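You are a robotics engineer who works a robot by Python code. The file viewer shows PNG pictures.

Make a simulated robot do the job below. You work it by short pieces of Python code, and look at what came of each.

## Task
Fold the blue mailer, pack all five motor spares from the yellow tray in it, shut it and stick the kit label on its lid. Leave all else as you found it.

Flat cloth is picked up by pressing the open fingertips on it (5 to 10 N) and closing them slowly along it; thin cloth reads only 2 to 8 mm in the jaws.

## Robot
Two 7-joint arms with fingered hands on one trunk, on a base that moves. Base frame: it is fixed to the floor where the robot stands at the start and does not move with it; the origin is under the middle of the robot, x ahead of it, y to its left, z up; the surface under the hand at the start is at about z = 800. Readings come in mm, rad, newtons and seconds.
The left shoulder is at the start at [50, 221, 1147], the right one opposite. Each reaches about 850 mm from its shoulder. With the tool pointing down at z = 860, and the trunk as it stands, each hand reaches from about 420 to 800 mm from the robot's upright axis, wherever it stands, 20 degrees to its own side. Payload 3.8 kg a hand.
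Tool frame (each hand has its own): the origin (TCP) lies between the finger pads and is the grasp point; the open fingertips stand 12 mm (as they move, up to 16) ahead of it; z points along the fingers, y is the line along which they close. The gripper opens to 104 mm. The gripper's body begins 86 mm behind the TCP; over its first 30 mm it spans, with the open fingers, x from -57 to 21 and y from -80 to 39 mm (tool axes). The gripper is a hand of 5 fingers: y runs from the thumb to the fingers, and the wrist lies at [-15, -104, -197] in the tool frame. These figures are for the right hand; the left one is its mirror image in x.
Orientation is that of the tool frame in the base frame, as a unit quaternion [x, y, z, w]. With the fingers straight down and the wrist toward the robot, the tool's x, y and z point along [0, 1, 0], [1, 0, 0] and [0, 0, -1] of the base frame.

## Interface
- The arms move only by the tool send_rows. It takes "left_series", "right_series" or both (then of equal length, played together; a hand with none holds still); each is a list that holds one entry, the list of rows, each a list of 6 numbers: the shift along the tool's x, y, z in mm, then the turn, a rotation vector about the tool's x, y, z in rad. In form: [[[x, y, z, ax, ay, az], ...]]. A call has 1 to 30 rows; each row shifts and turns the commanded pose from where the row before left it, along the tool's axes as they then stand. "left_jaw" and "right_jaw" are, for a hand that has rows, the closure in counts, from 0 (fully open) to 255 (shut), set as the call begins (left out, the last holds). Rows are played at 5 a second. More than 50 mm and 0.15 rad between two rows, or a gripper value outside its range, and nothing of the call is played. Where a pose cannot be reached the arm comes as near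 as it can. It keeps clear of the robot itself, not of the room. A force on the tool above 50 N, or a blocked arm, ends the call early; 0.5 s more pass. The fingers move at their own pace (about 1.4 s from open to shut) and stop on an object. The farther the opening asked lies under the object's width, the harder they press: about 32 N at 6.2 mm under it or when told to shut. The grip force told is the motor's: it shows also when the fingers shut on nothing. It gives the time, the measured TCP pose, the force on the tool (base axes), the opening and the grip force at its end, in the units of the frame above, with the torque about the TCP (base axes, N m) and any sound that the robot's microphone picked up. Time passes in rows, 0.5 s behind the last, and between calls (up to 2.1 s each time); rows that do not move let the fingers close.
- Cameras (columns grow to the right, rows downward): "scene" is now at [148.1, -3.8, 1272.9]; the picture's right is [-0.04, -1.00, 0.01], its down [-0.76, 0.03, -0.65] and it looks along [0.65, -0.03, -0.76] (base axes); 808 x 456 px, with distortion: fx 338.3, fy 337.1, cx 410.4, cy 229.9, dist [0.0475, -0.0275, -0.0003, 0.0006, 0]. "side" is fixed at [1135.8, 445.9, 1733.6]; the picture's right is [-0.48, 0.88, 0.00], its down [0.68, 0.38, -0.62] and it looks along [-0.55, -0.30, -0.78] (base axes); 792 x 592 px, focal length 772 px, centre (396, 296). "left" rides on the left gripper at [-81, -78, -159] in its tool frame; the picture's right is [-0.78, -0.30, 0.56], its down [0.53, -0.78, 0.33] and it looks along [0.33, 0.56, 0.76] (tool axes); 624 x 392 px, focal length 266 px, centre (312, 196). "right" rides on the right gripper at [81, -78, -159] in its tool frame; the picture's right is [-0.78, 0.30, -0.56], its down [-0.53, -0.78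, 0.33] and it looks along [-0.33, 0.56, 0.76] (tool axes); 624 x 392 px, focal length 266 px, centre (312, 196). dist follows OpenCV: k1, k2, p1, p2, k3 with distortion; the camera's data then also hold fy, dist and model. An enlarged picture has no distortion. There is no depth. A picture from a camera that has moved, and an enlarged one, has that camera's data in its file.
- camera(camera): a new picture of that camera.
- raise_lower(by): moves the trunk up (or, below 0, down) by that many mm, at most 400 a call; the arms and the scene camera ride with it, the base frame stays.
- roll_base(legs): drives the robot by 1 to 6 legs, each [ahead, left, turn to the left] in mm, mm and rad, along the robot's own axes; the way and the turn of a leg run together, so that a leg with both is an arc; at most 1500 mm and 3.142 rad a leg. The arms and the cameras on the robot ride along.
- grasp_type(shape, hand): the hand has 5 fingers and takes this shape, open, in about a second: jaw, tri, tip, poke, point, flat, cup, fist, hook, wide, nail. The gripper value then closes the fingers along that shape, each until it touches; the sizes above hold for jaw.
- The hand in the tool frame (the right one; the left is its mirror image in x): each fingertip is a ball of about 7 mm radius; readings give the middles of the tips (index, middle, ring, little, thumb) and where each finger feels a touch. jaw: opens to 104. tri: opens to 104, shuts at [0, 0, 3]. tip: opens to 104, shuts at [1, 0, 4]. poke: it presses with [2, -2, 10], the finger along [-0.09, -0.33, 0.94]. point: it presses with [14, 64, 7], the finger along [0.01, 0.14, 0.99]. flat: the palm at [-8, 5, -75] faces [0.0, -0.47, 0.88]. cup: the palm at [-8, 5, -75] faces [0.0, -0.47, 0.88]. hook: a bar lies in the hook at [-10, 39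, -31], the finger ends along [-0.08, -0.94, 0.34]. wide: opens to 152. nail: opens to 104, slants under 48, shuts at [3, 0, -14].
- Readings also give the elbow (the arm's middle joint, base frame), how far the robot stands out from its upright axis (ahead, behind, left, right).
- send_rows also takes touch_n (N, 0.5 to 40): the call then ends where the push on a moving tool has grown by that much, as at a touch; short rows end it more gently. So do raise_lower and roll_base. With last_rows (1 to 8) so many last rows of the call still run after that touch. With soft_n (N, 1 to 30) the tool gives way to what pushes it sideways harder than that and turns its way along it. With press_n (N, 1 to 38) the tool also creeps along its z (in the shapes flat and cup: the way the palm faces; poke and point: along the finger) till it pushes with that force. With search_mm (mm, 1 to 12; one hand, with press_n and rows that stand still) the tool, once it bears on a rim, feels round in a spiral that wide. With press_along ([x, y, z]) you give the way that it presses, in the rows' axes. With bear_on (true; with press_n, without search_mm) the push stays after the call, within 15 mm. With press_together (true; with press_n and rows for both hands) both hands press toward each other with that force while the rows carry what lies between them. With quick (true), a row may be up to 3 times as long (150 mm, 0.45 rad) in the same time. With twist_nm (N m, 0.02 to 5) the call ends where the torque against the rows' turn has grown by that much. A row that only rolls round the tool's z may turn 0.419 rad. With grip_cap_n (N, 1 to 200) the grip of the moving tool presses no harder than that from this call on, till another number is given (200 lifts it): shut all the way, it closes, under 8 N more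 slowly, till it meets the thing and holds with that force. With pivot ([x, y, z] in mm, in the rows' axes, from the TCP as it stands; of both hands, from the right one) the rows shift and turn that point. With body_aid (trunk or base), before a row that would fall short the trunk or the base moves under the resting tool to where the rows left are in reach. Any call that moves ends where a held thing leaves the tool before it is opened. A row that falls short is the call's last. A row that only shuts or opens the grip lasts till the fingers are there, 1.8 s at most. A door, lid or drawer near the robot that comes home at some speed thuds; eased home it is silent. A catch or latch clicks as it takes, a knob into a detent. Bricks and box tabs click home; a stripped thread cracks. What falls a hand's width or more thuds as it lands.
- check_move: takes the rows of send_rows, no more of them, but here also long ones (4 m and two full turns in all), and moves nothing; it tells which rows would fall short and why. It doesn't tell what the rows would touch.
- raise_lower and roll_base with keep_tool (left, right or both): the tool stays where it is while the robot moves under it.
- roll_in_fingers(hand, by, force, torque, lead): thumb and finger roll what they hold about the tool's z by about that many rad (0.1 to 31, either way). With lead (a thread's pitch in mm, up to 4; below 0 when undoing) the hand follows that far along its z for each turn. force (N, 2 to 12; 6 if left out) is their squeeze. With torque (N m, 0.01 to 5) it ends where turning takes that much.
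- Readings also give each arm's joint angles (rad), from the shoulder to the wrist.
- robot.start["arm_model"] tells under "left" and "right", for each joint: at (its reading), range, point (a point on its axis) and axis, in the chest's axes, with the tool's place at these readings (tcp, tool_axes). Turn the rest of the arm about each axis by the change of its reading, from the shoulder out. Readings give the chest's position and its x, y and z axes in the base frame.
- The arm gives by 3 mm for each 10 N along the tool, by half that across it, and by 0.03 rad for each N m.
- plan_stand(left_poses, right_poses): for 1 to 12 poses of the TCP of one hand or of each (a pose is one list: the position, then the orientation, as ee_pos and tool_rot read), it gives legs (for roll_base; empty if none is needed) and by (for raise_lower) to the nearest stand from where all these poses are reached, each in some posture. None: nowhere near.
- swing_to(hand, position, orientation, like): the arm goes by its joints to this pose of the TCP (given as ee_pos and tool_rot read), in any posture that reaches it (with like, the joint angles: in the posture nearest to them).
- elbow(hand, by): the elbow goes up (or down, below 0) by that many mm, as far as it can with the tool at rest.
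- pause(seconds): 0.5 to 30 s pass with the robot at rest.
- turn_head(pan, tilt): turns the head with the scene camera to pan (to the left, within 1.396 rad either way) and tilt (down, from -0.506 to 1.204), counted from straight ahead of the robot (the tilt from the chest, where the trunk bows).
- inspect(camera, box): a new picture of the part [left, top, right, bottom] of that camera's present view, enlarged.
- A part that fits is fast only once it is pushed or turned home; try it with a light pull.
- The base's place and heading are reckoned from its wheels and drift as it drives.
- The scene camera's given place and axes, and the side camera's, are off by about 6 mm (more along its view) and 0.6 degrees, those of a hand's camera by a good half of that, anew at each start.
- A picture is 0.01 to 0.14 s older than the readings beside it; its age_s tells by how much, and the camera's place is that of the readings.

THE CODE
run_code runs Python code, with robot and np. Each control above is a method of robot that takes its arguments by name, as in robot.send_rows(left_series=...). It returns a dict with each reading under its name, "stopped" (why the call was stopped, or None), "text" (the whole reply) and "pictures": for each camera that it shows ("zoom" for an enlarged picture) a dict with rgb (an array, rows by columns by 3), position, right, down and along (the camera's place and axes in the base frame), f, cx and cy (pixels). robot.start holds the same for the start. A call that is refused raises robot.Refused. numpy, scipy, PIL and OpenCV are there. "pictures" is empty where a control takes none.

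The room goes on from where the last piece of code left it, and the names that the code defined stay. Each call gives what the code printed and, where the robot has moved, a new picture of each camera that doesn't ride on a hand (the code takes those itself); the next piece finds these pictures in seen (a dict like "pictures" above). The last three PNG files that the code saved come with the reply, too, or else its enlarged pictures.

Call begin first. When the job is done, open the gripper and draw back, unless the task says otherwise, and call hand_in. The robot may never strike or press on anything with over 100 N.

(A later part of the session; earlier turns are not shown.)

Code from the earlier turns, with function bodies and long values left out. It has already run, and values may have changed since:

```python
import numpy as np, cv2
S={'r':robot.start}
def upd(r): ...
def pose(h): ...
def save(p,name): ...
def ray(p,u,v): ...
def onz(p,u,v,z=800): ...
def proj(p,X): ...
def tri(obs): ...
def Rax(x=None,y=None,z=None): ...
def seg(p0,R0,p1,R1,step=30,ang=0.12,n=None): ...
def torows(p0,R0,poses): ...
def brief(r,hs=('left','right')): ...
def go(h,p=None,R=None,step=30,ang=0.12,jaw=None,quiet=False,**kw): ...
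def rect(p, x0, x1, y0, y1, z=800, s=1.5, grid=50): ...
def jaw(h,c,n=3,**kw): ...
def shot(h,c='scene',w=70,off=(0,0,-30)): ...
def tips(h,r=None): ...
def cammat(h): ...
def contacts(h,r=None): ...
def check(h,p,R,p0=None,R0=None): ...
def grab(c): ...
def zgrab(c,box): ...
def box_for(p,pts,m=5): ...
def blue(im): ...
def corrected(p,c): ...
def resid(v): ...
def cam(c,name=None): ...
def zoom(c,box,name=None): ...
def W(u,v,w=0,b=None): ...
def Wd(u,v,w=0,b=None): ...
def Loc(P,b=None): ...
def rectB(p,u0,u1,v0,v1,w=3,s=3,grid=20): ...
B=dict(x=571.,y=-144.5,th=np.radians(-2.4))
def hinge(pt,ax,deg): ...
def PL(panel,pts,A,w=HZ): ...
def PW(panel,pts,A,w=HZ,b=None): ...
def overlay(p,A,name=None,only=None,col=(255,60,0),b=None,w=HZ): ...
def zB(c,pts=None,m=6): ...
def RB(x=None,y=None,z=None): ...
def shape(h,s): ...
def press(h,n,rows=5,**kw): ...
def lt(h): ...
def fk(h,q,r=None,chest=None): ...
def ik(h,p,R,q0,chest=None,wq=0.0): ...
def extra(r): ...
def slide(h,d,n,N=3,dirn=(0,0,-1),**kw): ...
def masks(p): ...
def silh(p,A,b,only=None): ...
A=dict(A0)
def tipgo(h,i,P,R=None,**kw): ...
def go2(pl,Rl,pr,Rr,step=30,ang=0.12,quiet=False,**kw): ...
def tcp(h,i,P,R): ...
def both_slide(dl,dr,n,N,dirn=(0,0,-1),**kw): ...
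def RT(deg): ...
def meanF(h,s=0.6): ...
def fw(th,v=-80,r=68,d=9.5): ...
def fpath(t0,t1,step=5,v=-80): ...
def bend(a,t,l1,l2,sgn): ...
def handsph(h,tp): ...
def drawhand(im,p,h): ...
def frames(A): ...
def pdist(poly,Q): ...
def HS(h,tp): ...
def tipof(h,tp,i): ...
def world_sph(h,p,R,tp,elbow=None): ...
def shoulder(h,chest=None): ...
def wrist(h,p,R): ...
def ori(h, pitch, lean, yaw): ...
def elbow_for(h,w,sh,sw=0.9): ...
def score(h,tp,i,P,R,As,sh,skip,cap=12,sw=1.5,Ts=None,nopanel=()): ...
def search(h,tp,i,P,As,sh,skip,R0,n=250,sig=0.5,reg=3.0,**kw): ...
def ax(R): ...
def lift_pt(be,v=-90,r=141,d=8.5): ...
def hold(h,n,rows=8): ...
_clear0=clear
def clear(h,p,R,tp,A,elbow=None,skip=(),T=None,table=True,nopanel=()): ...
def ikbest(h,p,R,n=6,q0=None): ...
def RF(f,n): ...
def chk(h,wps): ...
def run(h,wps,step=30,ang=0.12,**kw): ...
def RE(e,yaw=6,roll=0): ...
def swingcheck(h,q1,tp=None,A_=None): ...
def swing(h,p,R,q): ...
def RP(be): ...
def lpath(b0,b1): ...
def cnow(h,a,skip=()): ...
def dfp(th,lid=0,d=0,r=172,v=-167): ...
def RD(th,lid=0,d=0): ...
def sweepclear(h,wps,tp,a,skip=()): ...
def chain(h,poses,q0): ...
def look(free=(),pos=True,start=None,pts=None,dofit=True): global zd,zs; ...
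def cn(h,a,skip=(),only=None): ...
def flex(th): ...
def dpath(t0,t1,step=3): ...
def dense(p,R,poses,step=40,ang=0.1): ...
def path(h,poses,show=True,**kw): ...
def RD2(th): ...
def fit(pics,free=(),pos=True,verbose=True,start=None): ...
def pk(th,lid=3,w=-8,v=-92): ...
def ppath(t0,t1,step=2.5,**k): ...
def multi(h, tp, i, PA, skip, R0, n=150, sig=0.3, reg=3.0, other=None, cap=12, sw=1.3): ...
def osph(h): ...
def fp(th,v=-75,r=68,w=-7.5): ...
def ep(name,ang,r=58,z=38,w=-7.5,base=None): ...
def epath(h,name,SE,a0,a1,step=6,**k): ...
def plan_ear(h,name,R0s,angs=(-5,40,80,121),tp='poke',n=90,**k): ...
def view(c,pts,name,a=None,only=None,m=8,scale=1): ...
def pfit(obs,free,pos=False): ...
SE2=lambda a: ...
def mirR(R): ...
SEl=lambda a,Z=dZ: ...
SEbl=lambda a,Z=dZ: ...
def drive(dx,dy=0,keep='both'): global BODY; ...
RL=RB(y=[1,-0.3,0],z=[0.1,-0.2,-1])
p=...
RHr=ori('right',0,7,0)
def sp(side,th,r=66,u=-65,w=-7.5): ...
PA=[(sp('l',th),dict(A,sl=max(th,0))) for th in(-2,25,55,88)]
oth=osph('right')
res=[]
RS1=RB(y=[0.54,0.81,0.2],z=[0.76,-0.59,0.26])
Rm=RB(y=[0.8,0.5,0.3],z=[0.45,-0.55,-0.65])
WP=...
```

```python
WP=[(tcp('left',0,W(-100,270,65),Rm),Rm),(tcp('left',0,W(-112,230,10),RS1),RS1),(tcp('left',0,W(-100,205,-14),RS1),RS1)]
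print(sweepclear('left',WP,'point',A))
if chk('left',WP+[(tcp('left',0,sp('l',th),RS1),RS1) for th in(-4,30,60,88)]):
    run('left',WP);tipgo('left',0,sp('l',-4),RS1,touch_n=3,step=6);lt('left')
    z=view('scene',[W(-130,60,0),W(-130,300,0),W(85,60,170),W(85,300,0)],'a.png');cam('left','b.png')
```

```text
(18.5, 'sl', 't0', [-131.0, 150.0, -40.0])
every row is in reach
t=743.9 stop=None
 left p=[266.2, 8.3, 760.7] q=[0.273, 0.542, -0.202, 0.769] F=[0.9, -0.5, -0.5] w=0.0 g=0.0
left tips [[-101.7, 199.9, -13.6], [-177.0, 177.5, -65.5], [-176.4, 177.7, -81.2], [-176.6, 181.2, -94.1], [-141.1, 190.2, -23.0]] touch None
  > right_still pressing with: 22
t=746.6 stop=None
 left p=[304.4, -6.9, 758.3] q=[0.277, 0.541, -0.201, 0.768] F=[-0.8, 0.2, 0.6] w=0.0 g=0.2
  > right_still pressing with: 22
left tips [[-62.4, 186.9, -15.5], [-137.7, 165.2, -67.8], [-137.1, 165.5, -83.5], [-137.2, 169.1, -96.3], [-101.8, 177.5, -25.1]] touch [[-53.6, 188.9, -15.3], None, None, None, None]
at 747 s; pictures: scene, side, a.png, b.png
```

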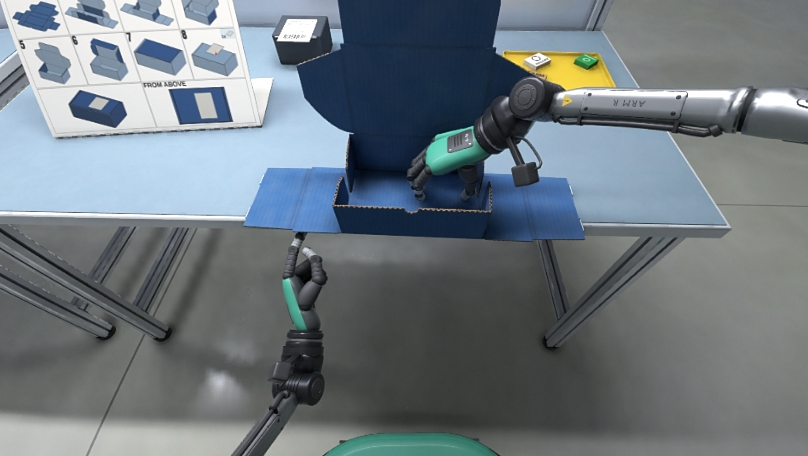

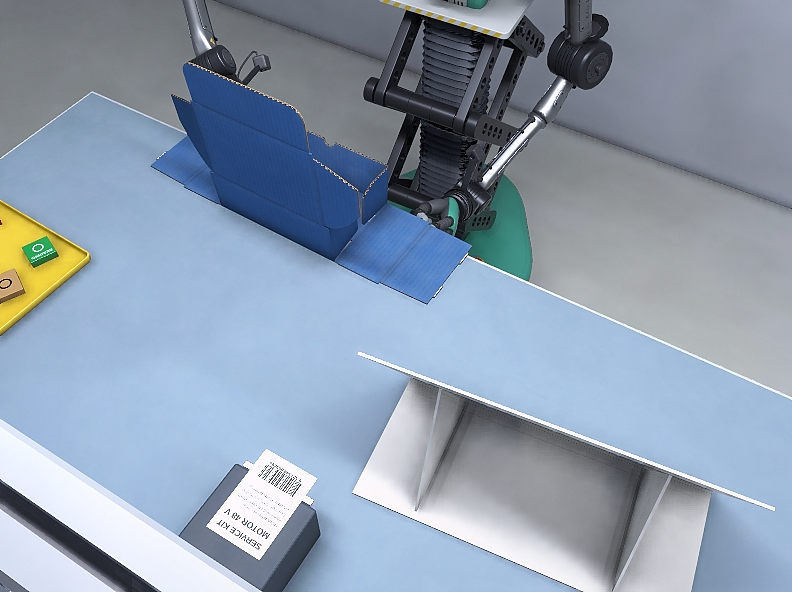

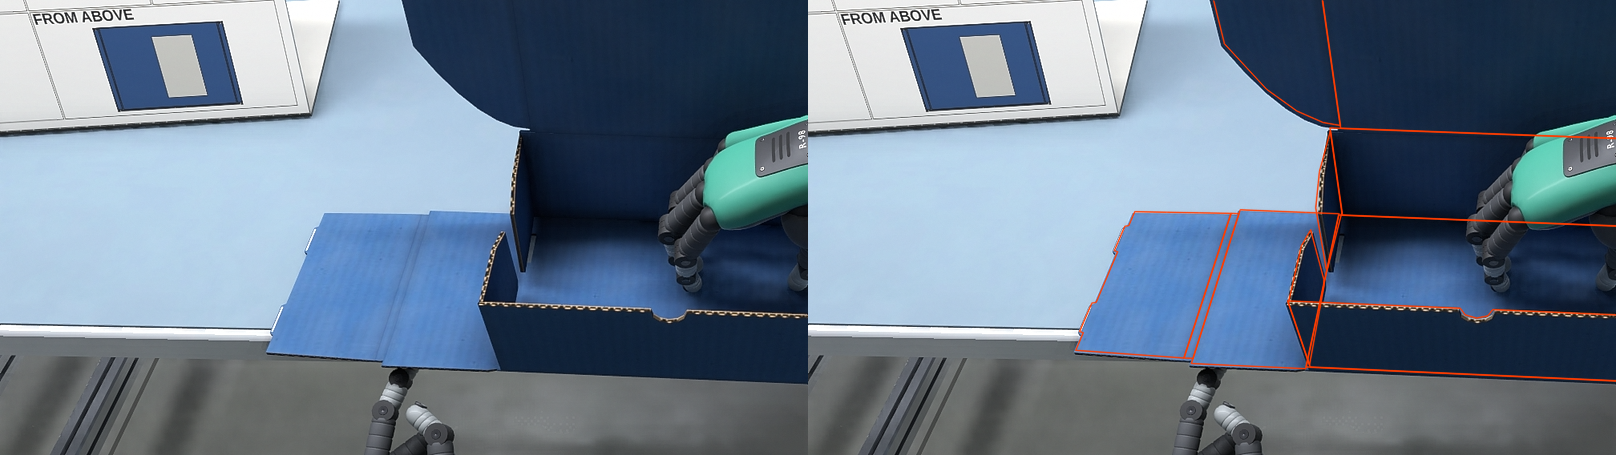

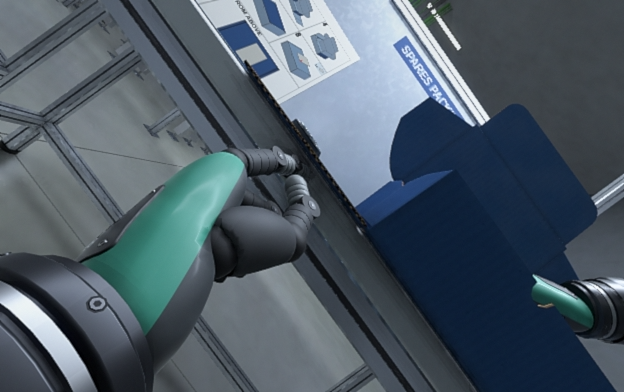

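```python
def spath(h,side,R,t0,t1,step=4,u0=-67):
    return [(tcp(h,0,sp(side,th,u=np.interp(th,[10,30],[u0,-63])),R),R) for th in np.linspace(t0,t1,max(2,int(abs(t1-t0)/step)+1))]
path('left',spath('left','l',RS1,-4,60));print(meanF('left'))
A['sl']=60
LEFT2=[W(-110,20,0),W(-110,260,0),W(85,20,180),W(85,260,180),W(-100,260,180)]
z=view('scene',LEFT2,'a.png');z2=view('side',LEFT2,'b.png')
```

```text
t=750.5 stop=None
 left p=[301.6, -31.6, 830.3] q=[0.275, 0.543, -0.201, 0.768] F=[0.6, 2.9, -0.5] w=0.0 g=0.0
left tips [[-63.7, 162.2, 57.9], [-139.1, 140.1, 4.3], [-138.5, 140.4, -11.4], [-138.7, 144.0, -24.2], [-103.1, 152.7, 46.8]] touch [[-63.6, 157.6, 59.1], None, None, None, None]
  > right_still pressing with: 22
[-0.34  1.3  -1.24]
at 751 s; pictures: scene, side, a.png, b.png
```

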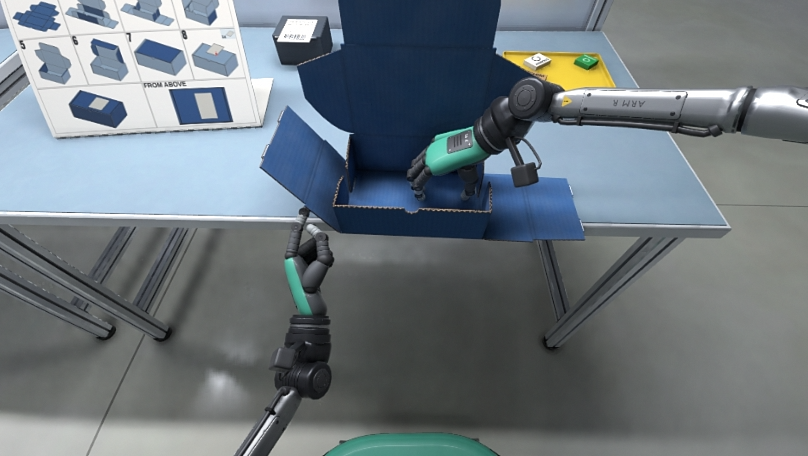

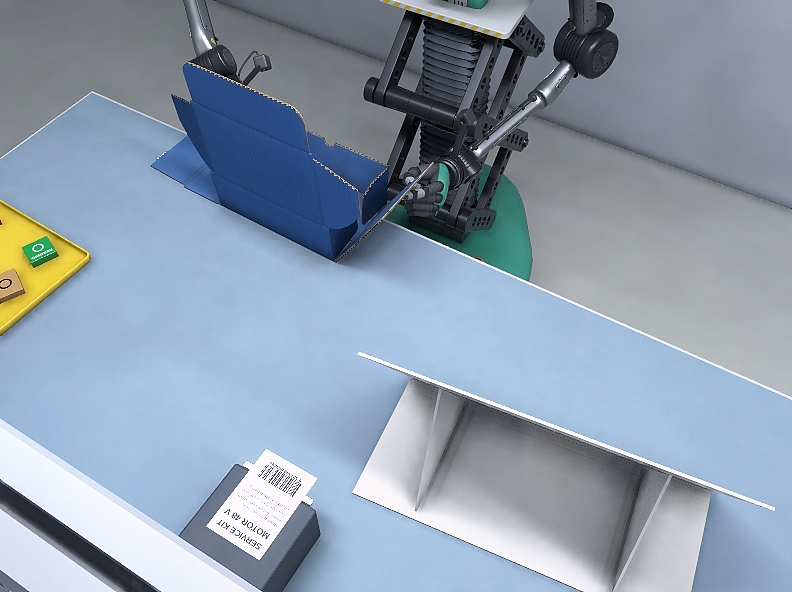

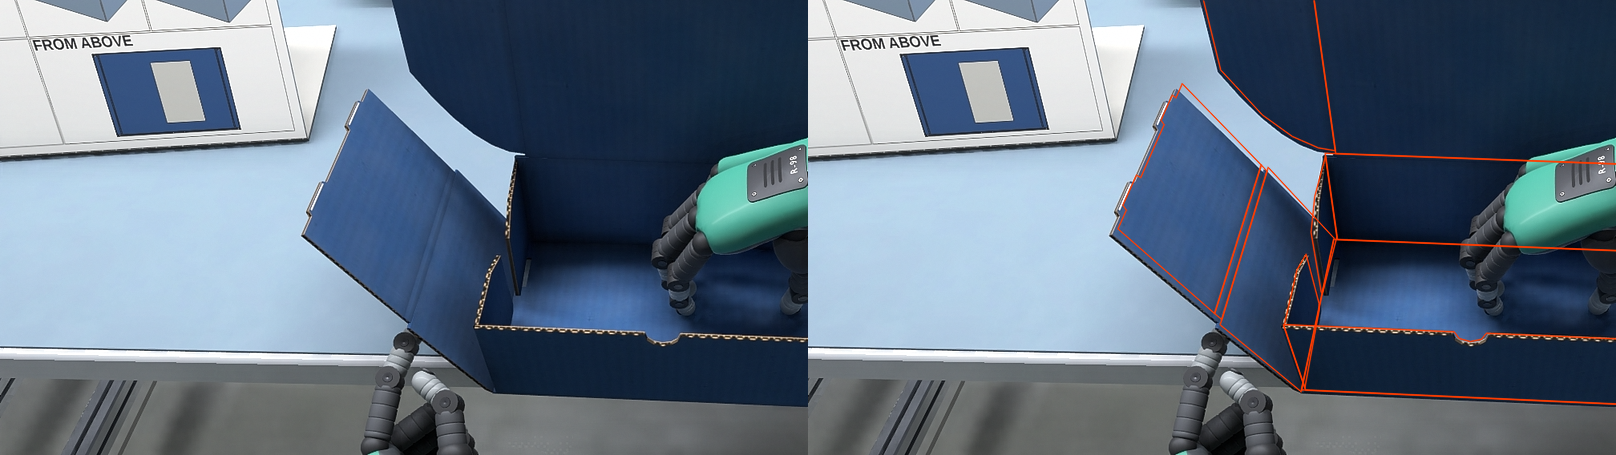

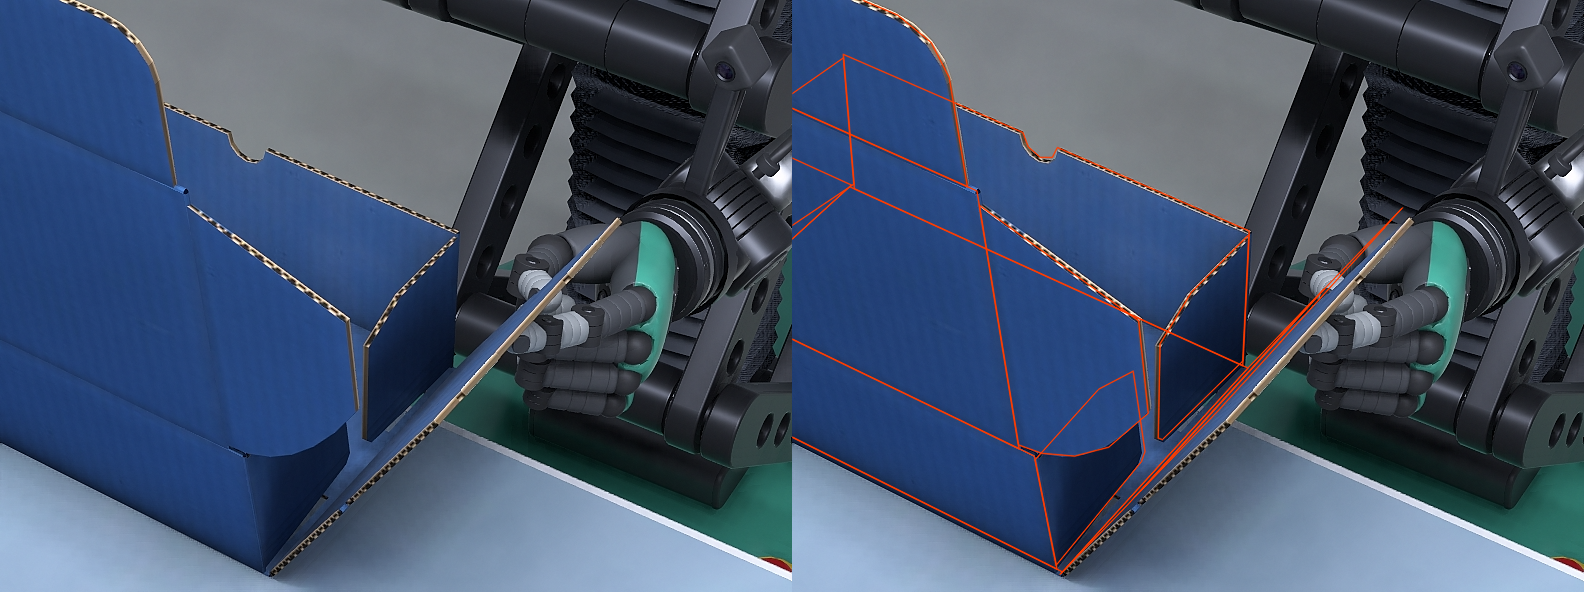

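```python
path('left',spath('left','l',RS1,62,88));print(meanF('left'))
path('left',spath('left','l',RS1,90,93,2));print(meanF('left',2))
A['sl']=90
z=view('scene',LEFT2,'a.png');z2=view('side',LEFT2,'b.png')
```

```text
t=753.0 stop=None
 left p=[300.1, -62.4, 841.0] q=[0.275, 0.543, -0.201, 0.768] F=[-1.4, 1.6, -0.3] w=0.0 g=0.1
left tips [[-64.8, 130.7, 65.5], [-138.6, 109.3, 15.0], [-137.9, 109.6, -0.7], [-138.2, 113.1, -13.5], [-102.5, 121.9, 57.5]] touch [[-63.5, 124.8, 67.0], None, None, None, None]
  > right_still pressing with: 22
[-0.1   1.23 -0.46]
t=754.4 stop=None
 left p=[302.3, -66.4, 842.1] q=[0.275, 0.543, -0.2, 0.768] F=[0.8, 1.2, -0.5] w=0.0 g=0.1
left tips [[-61.5, 128.0, 68.4], [-136.1, 105.4, 16.1], [-135.5, 105.7, 0.4], [-135.7, 109.3, -12.4], [-100.2, 118.0, 58.6]] touch [[-61.5, 121.6, 68.0], None, None, None, None]
  > right_still pressing with: 22
[ 0.02  2.53 -0.12]
at 756 s; pictures: scene, side, a.png, b.png
```

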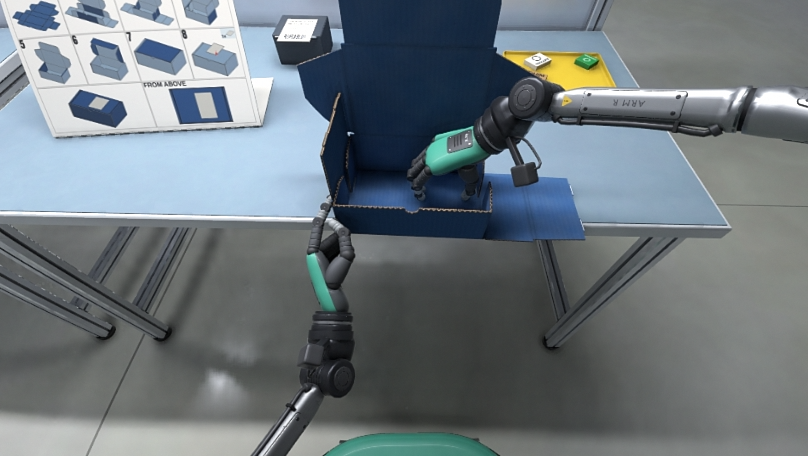

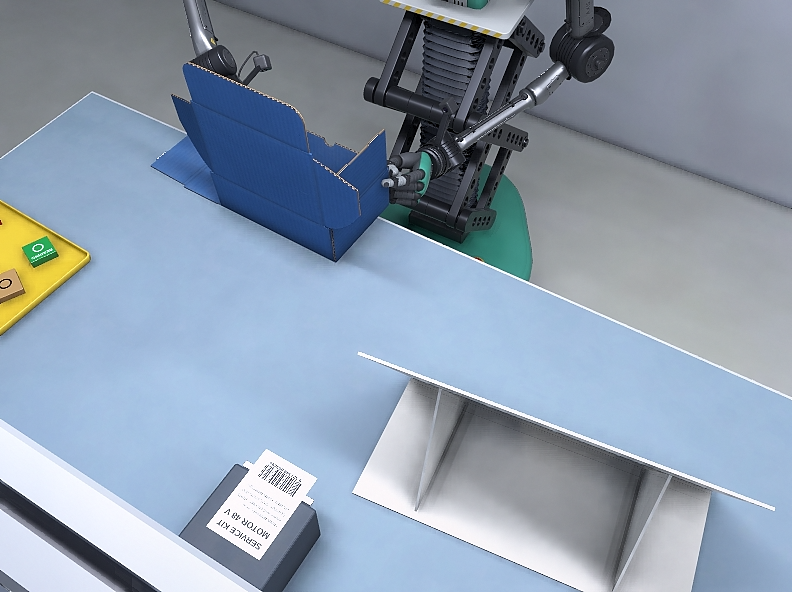

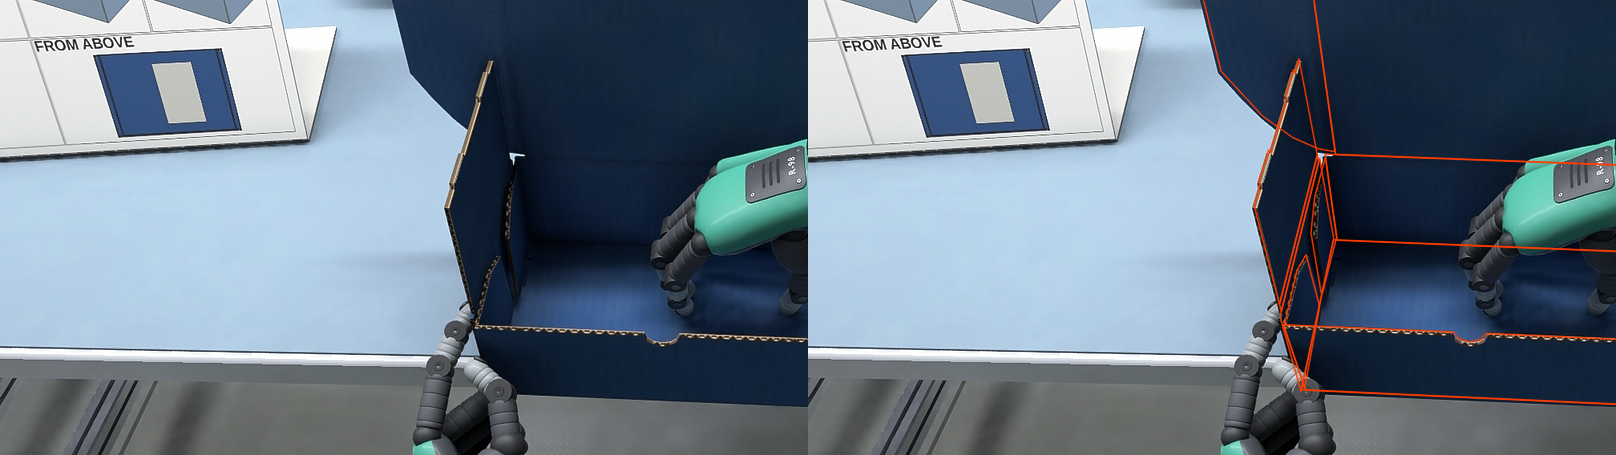

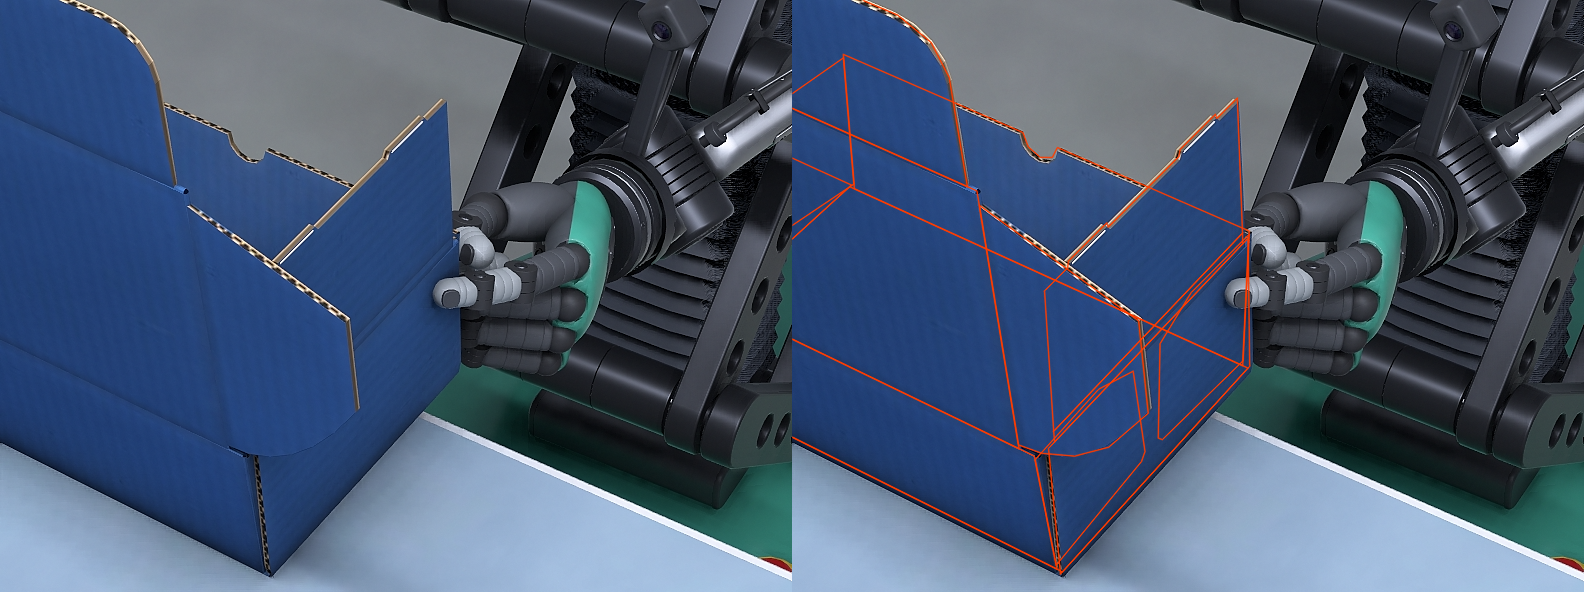

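```python
path('left',spath('left','l',RS1,88,45,5),show=False)
p,R=pose('left');go('left',p+Wd(-35,40,0),quiet=True)
A['sl']=60;fit([zB('scene',LEFT2),zB('side',LEFT2)],['sl'],pos=False)
JO=np.array([[6,59,3],[-11,59,4],[-28,60,0],[-43,57,-19],[0,-60,2.]]);JS=np.array([[6,7,4],[-11,7,4],[-27,8,0],[-42,10,-12],[0,-8,3.]])
def jt(h,c): return (JO+(JS-JO)*c/255)*([-1,1,1] if h=='left' else [1,1,1])
def roll_state(side,so,k,r=52,u0=-12,margin=1.5,sbase=None):
    h='left' if side=='l' else 'right';s=1 if side=='l' else -1
    a=dict(sbase or A,**{'s'+side:so,'t'+side:k/2,'i'+side:k/2})
    F=PL('i'+side,[(0,s*(208.5+r))],a,w=-7)[0];Fv,Fz=s*F[1],F[2]
    psi=np.radians(np.interp(k,[0,60,90,120,150,170,180],[50,45,35,20,8,2,0]))
    d=(130+margin-Fv)/np.cos(psi)
    if k<60: d=80
    c=float(np.clip((119-d)/(119-15)*255,0,255))
    R=RB(y=[0,-s*np.cos(psi),np.sin(psi)],z=[0,-s*np.sin(psi),-np.cos(psi)])
    tp=jt(h,c);p=W(u0+11,s*Fv,Fz)-R.apply(tp[1])
    return p,R,c,a,tp
for so,k in((52,0),(60,0),(75,0),(90,0),(90,30),(90,60),(90,75),(90,90),(90,120),(90,150),(90,170),(90,180)):
    p,R,c,a,tp=roll_state('l',so,k);w=wrist('left',p,R);X,rad,_=world_sph('left',p,R,tp.tolist());o=osph('right')
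    print(so,k,'c=%d'%c,'thumb',Loc(p+R.apply(tp[4])).round(),_clear0('left',p,R,tp.tolist(),a,elbow_for('left',w,shoulder('left'),1.3),['t0','t1','t2','t4']),'D',round(np.linalg.norm(w-shoulder('left'))),'other',round((np.linalg.norm(X[:,None]-o[0][None],axis=-1)-rad[:,None]-o[1][None]).min()),'holder',cn('right',a,only=['il']))
```

```text
> right_still pressing with: 22
B=(388.0,-149.2,-3.77 deg) {'f': 85.0, 'b': 84.5, 'efl': 90.0, 'efr': 85.2, 'ebl': 90.0, 'ebr': 92.1, 'sl': 60.4, 'lid': 2.3, 'dr': 18.0} cost 6669
52 0 c=95 thumb [-12. 266.  46.] (-10.2, 'il', 'f2') D 617 other 201 holder (161.5, 'il', 'f1')
60 0 c=95 thumb [-12. 251.  58.] (-9.4, 'il', 'f1') D 606 other 190 holder (152.4, 'il', 'f1')
75 0 c=95 thumb [-12. 218.  74.] (-7.1, 'il', 'f1') D 588 other 166 holder (133.4, 'il', 'f1')
90 0 c=95 thumb [-12. 182.  81.] (-2.3, 'il', 'f1') D 574 other 139 holder (112.4, 'il', 'f1')
90 30 c=95 thumb [-12. 155.  81.] (6.4, 'il', 'f1') D 562 other 114 holder (108.4, 'il', 'f1')
90 60 c=100 thumb [-12. 133.  68.] (12.9, 'il', 'f1') D 558 other 86 holder (71.7, 'il', 'f2')
90 75 c=90 thumb [-12. 133.  58.] (15.0, 'il', 'f1') D 553 other 72 holder (52.2, 'il', 'f2')
90 90 c=89 thumb [-12. 132.  50.] (16.1, 'il', 'f1') D 549 other 60 holder (36.1, 'il', 'f2')
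90 120 c=119 thumb [-12. 132.  45.] (12.4, 'il', 't3') D 535 other 44 holder (31.7, 'il', 'f1')
90 150 c=166 thumb [-12. 132.  38.] (7.6, 'il', 't3') D 528 other 46 holder (63.7, 'il', 'f1')
90 170 c=206 thumb [-12. 132.  34.] (3.9, 'il', 't3') D 526 other 51 holder (91.2, 'il', 'f1')
90 180 c=228 thumb [-12. 132.  32.] (2.0, 'il', 't3') D 526 other 56 holder (99.6, 'il', 'f1')
at 759 s; pictures: scene, side, 662_zoom.png, 664_zoom.png
```

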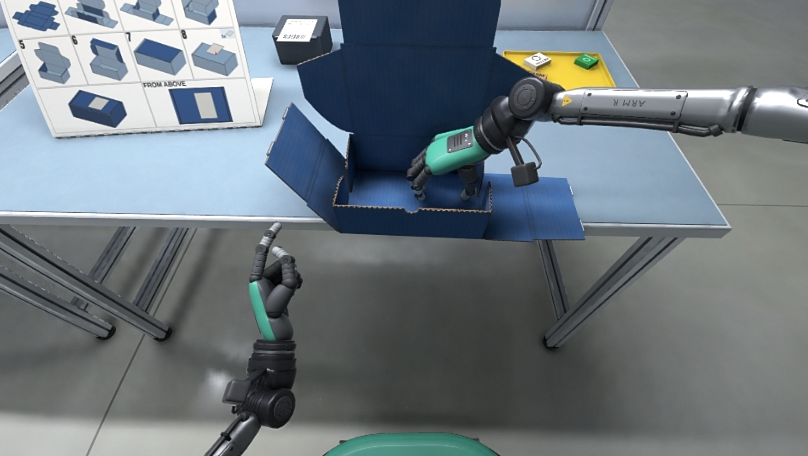

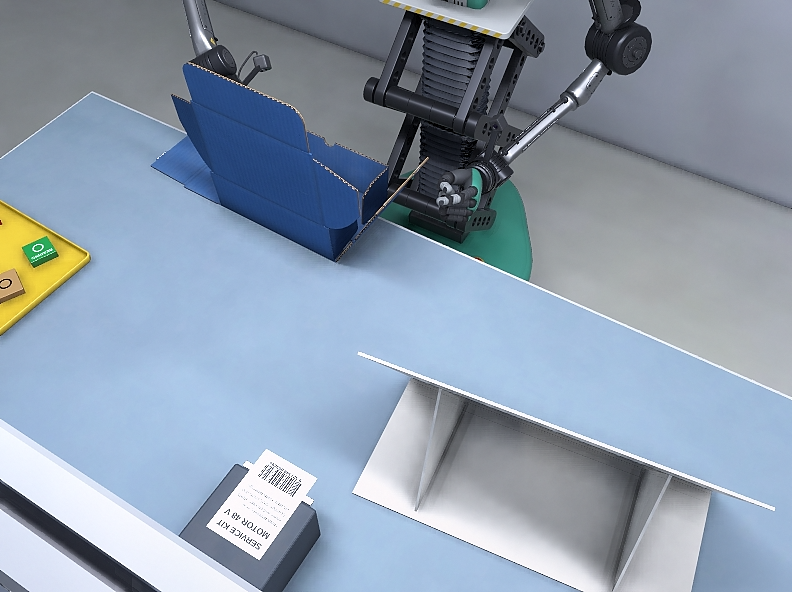

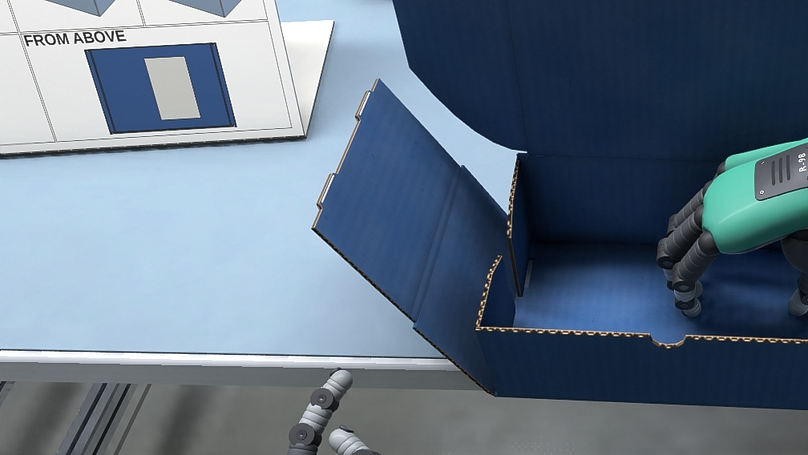

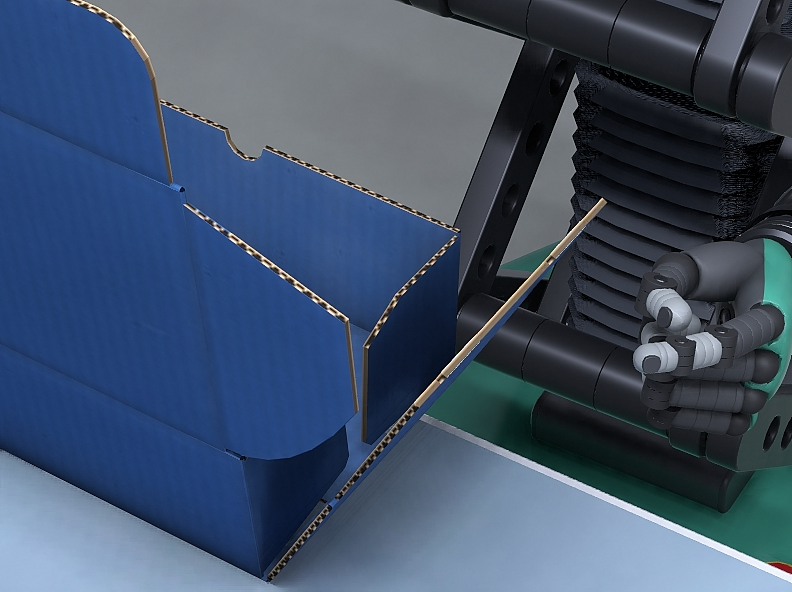

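```python
p,R=pose('left');go('left',p+Wd(0,50,-20),quiet=True)
drive(50);hold('right',24,4)
def rs(side,so,k,**kw): return roll_state(side,so,k,r=float(np.interp(k,[0,60],[64,52])),**kw)
P0,R0,c0,_,_=rs('l',48,0)
Rm2=RB(y=[0.6,-0.4,0.6],z=[0.6,-0.5,-0.6])
WP=[(tcp('left',0,W(-105,300,70),Rm),Rm),(W(-60,310,120),Rm2),(P0+Wd(0,25,15),R0)]
print(sweepclear('left',WP,'jaw',A),S['r']['left_joint angles'])
ok=chk('left',WP+[rs('l',so,k)[:2] for so,k in((60,0),(90,0),(90,60),(90,120),(90,180))])
```

```text
> right_still pressing with: 22
[-109.8, -137.4, -0.0] None
t=763.6 stop=None
 right p=[392.4, -202.7, 815.3] q=[0.033, 0.997, 0.005, 0.065] F=[-1.9, -1.8, 25.5] w=63.0 g=0.0
right tips [[2.6, -14.4, 10.9], [20.0, -13.8, 13.3], [35.9, -13.3, 19.5], [47.7, -12.1, 33.5], [8.8, -93.3, 12.4]] touch [[0.1, -12.2, 3.6], None, None, None, [6.0, -96.7, 3.3]]
(29.8, 'il', 't1', [-12.0, 282.0, 96.0]) [-0.393, 0.517, -0.36, 1.676, 0.7, 0.983, 1.176]
every row is in reach
at 764 s; pictures: scene, side
```

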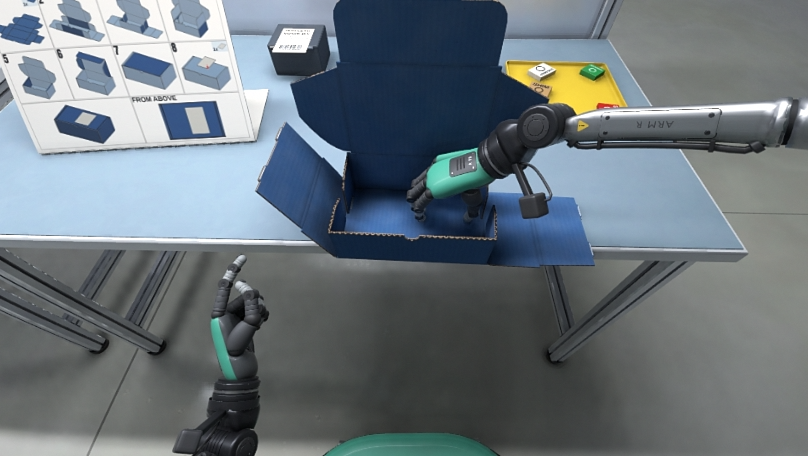

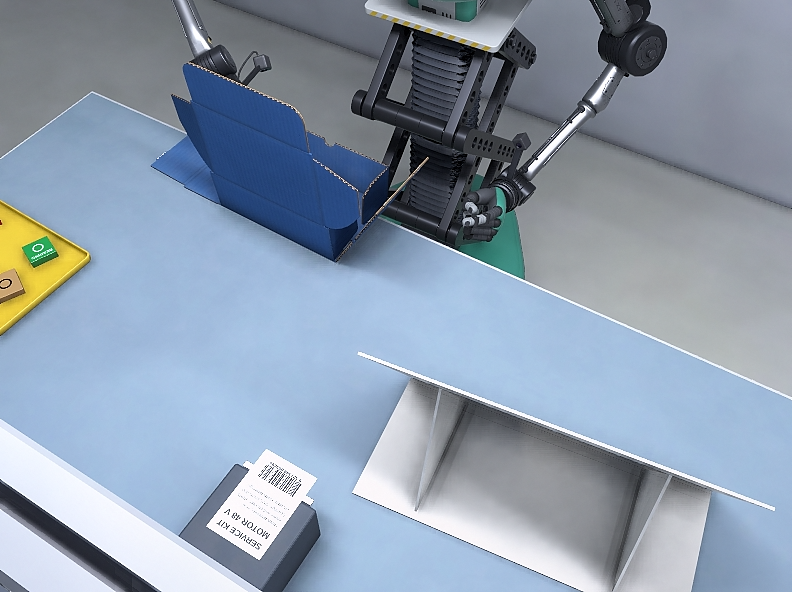

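```python
run('left',WP[:2]);shape('left','jaw');jaw('left',c0,4)
run('left',WP[2:]);print(S['r']['left_joint angles'])
path('left',[rs('l',so,0)[:2] for so in np.arange(48,91,3)]+[rs('l',90,k)[:2] for k in np.arange(5,61,5)]);print(meanF('left'))
A.update(sl=90,tl=30,il=30)
z=view('scene',LEFT2,'a.png');z2=view('side',LEFT2,'b.png');cam('left','c.png');
```

```text
t=767.7 stop=None
 left p=[350.0, 165.2, 920.4] q=[0.81, 0.388, 0.156, 0.411] F=[-0.1, 0.0, -0.1] w=96.3 g=0.0
left tips [[-33.6, 280.8, 169.8], [-91.7, 351.0, 149.5], [-86.3, 365.7, 148.8], [-82.4, 378.2, 151.5], [-69.3, 300.1, 162.8]] touch None
  > right_still pressing with: 24
t=773.5 stop=None
 left p=[395.1, 131.7, 895.2] q=[0.905, -0.03, -0.013, 0.424] F=[-1.1, -0.4, 0.6] w=64.0 g=0.0
left tips [[-17.5, 252.1, 124.0], [-0.2, 252.3, 122.9], [15.7, 254.6, 126.3], [31.0, 263.1, 134.6], [-11.6, 303.8, 62.5]] touch None
  > right_still pressing with: 24
[0.922, 0.801, -0.689, 0.857, -0.635, 1.765, 1.396]
t=779.4 stop=None
 left p=[383.9, -41.0, 896.9] q=[0.923, -0.032, -0.012, 0.383] F=[-0.3, 1.7, 1.4] w=63.8 g=0.2
left tips [[-17.3, 76.9, 121.7], [-0.1, 76.8, 121.9], [15.8, 78.8, 125.6], [31.1, 86.5, 134.6], [-11.3, 133.6, 66.4]] touch [None, [-1.1, 70.9, 116.5], None, None, None]
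  > right_still pressing with: 24
[-1.07  0.96  1.7 ]
at 780 s; pictures: scene, side, a.png, b.png, c.png
```

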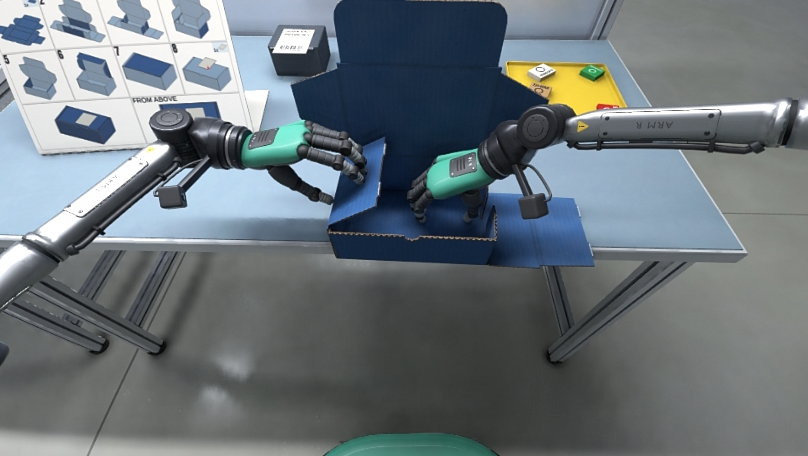

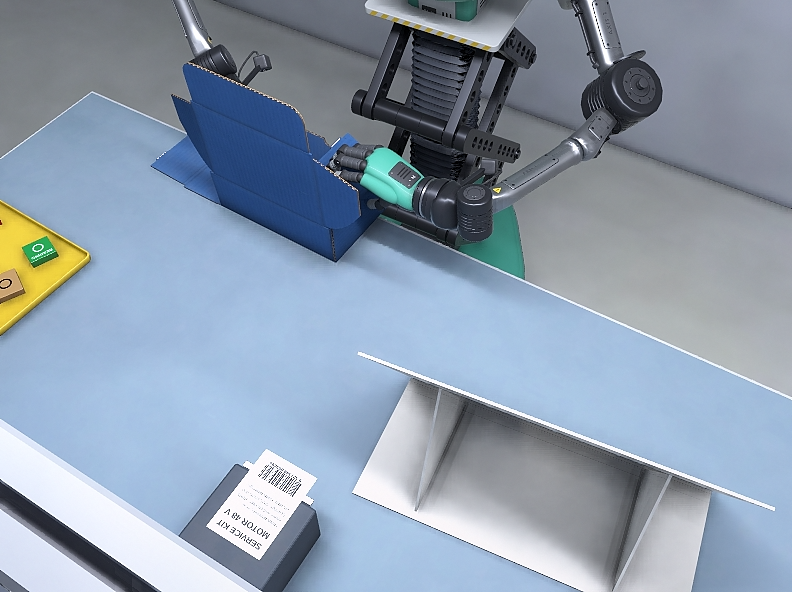

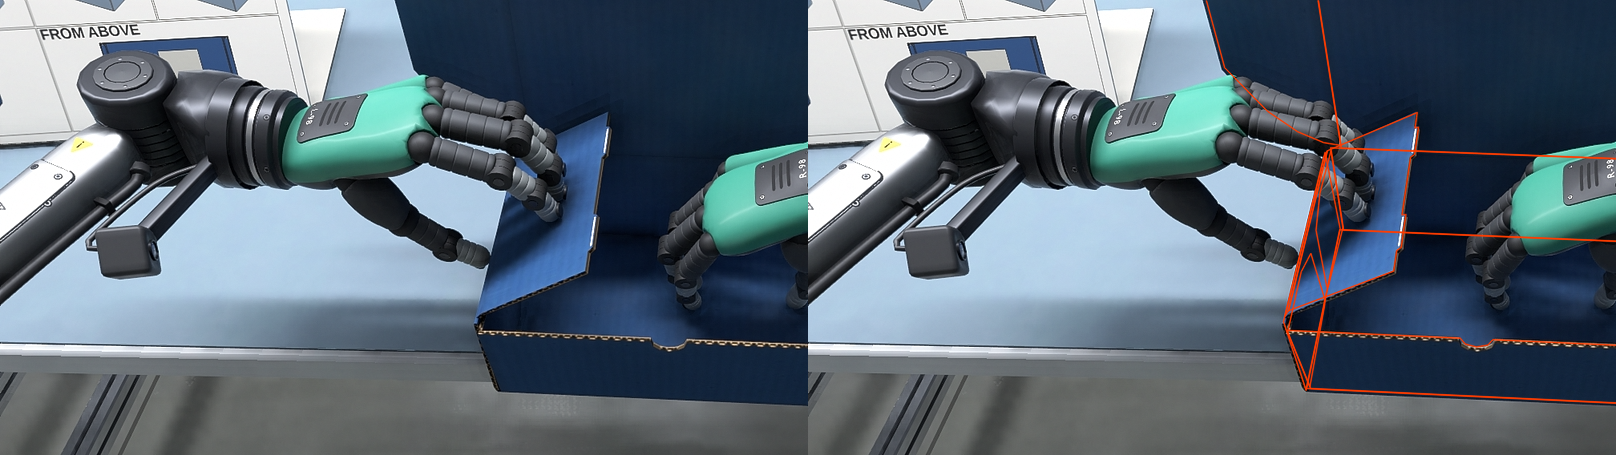

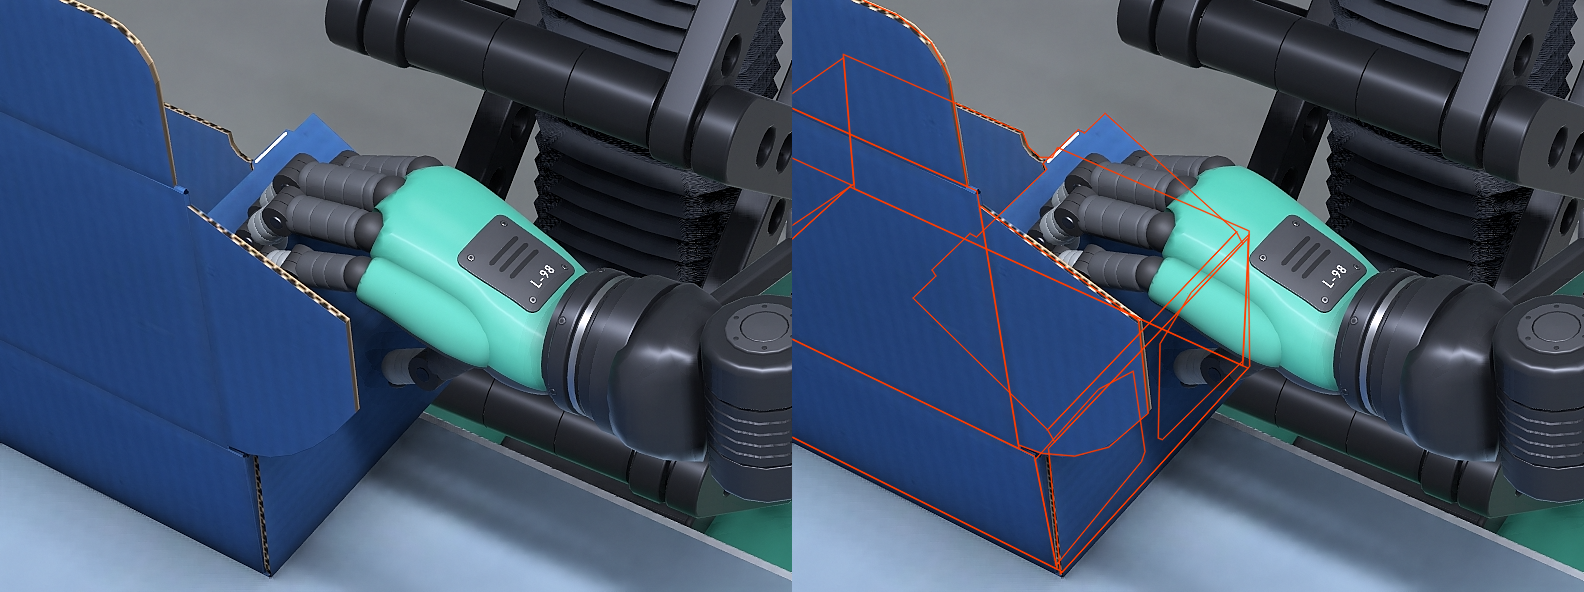

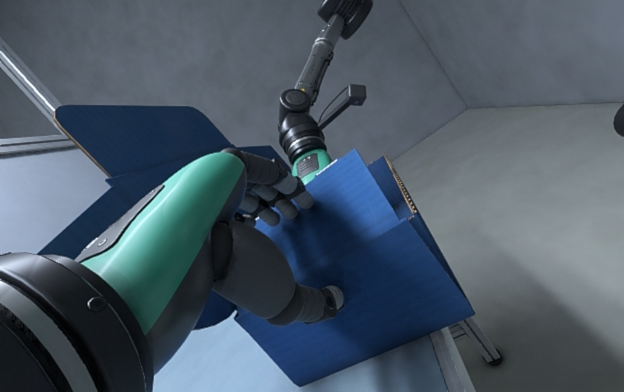

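```python
for k in range(60,181,10):
    p,R,c,a,tp=rs('l',90,k); print(k,Loc(p).round(1),round(c),{n:round(a[n],1) for n in('sl','tl','il')},ax(R) if 0 else '')
z1=view('scene',LEFT2,'a.png'); z2=view('side',LEFT2,'b.png')
```

```text
60 [-12.  106.5  97.7] 101 {'sl': 90, 'tl': 30.0, 'il': 30.0} 
70 [-12.  103.4  90.4] 93 {'sl': 90, 'tl': 35.0, 'il': 35.0} 
80 [-12.  101.1  83.2] 89 {'sl': 90, 'tl': 40.0, 'il': 40.0} 
90 [-12.   99.6  76. ] 89 {'sl': 90, 'tl': 45.0, 'il': 45.0} 
100 [-12.   98.7  70.4] 97 {'sl': 90, 'tl': 50.0, 'il': 50.0} 
110 [-12.   98.7  64.9] 108 {'sl': 90, 'tl': 55.0, 'il': 55.0} 
120 [-12.   99.4  59.5] 120 {'sl': 90, 'tl': 60.0, 'il': 60.0} 
130 [-12.  101.   53.9] 133 {'sl': 90, 'tl': 65.0, 'il': 65.0} 
140 [-12.  103.3  48.8] 149 {'sl': 90, 'tl': 70.0, 'il': 70.0} 
150 [-12.  106.2  44.4] 166 {'sl': 90, 'tl': 75.0, 'il': 75.0} 
160 [-12.  109.8  40.3] 186 {'sl': 90, 'tl': 80.0, 'il': 80.0} 
170 [-12.  113.7  37.2] 206 {'sl': 90, 'tl': 85.0, 'il': 85.0} 
180 [-12. 118.  35.] 228 {'sl': 90, 'tl': 90.0, 'il': 90.0}
at 780 s; pictures: a.png, b.png
```

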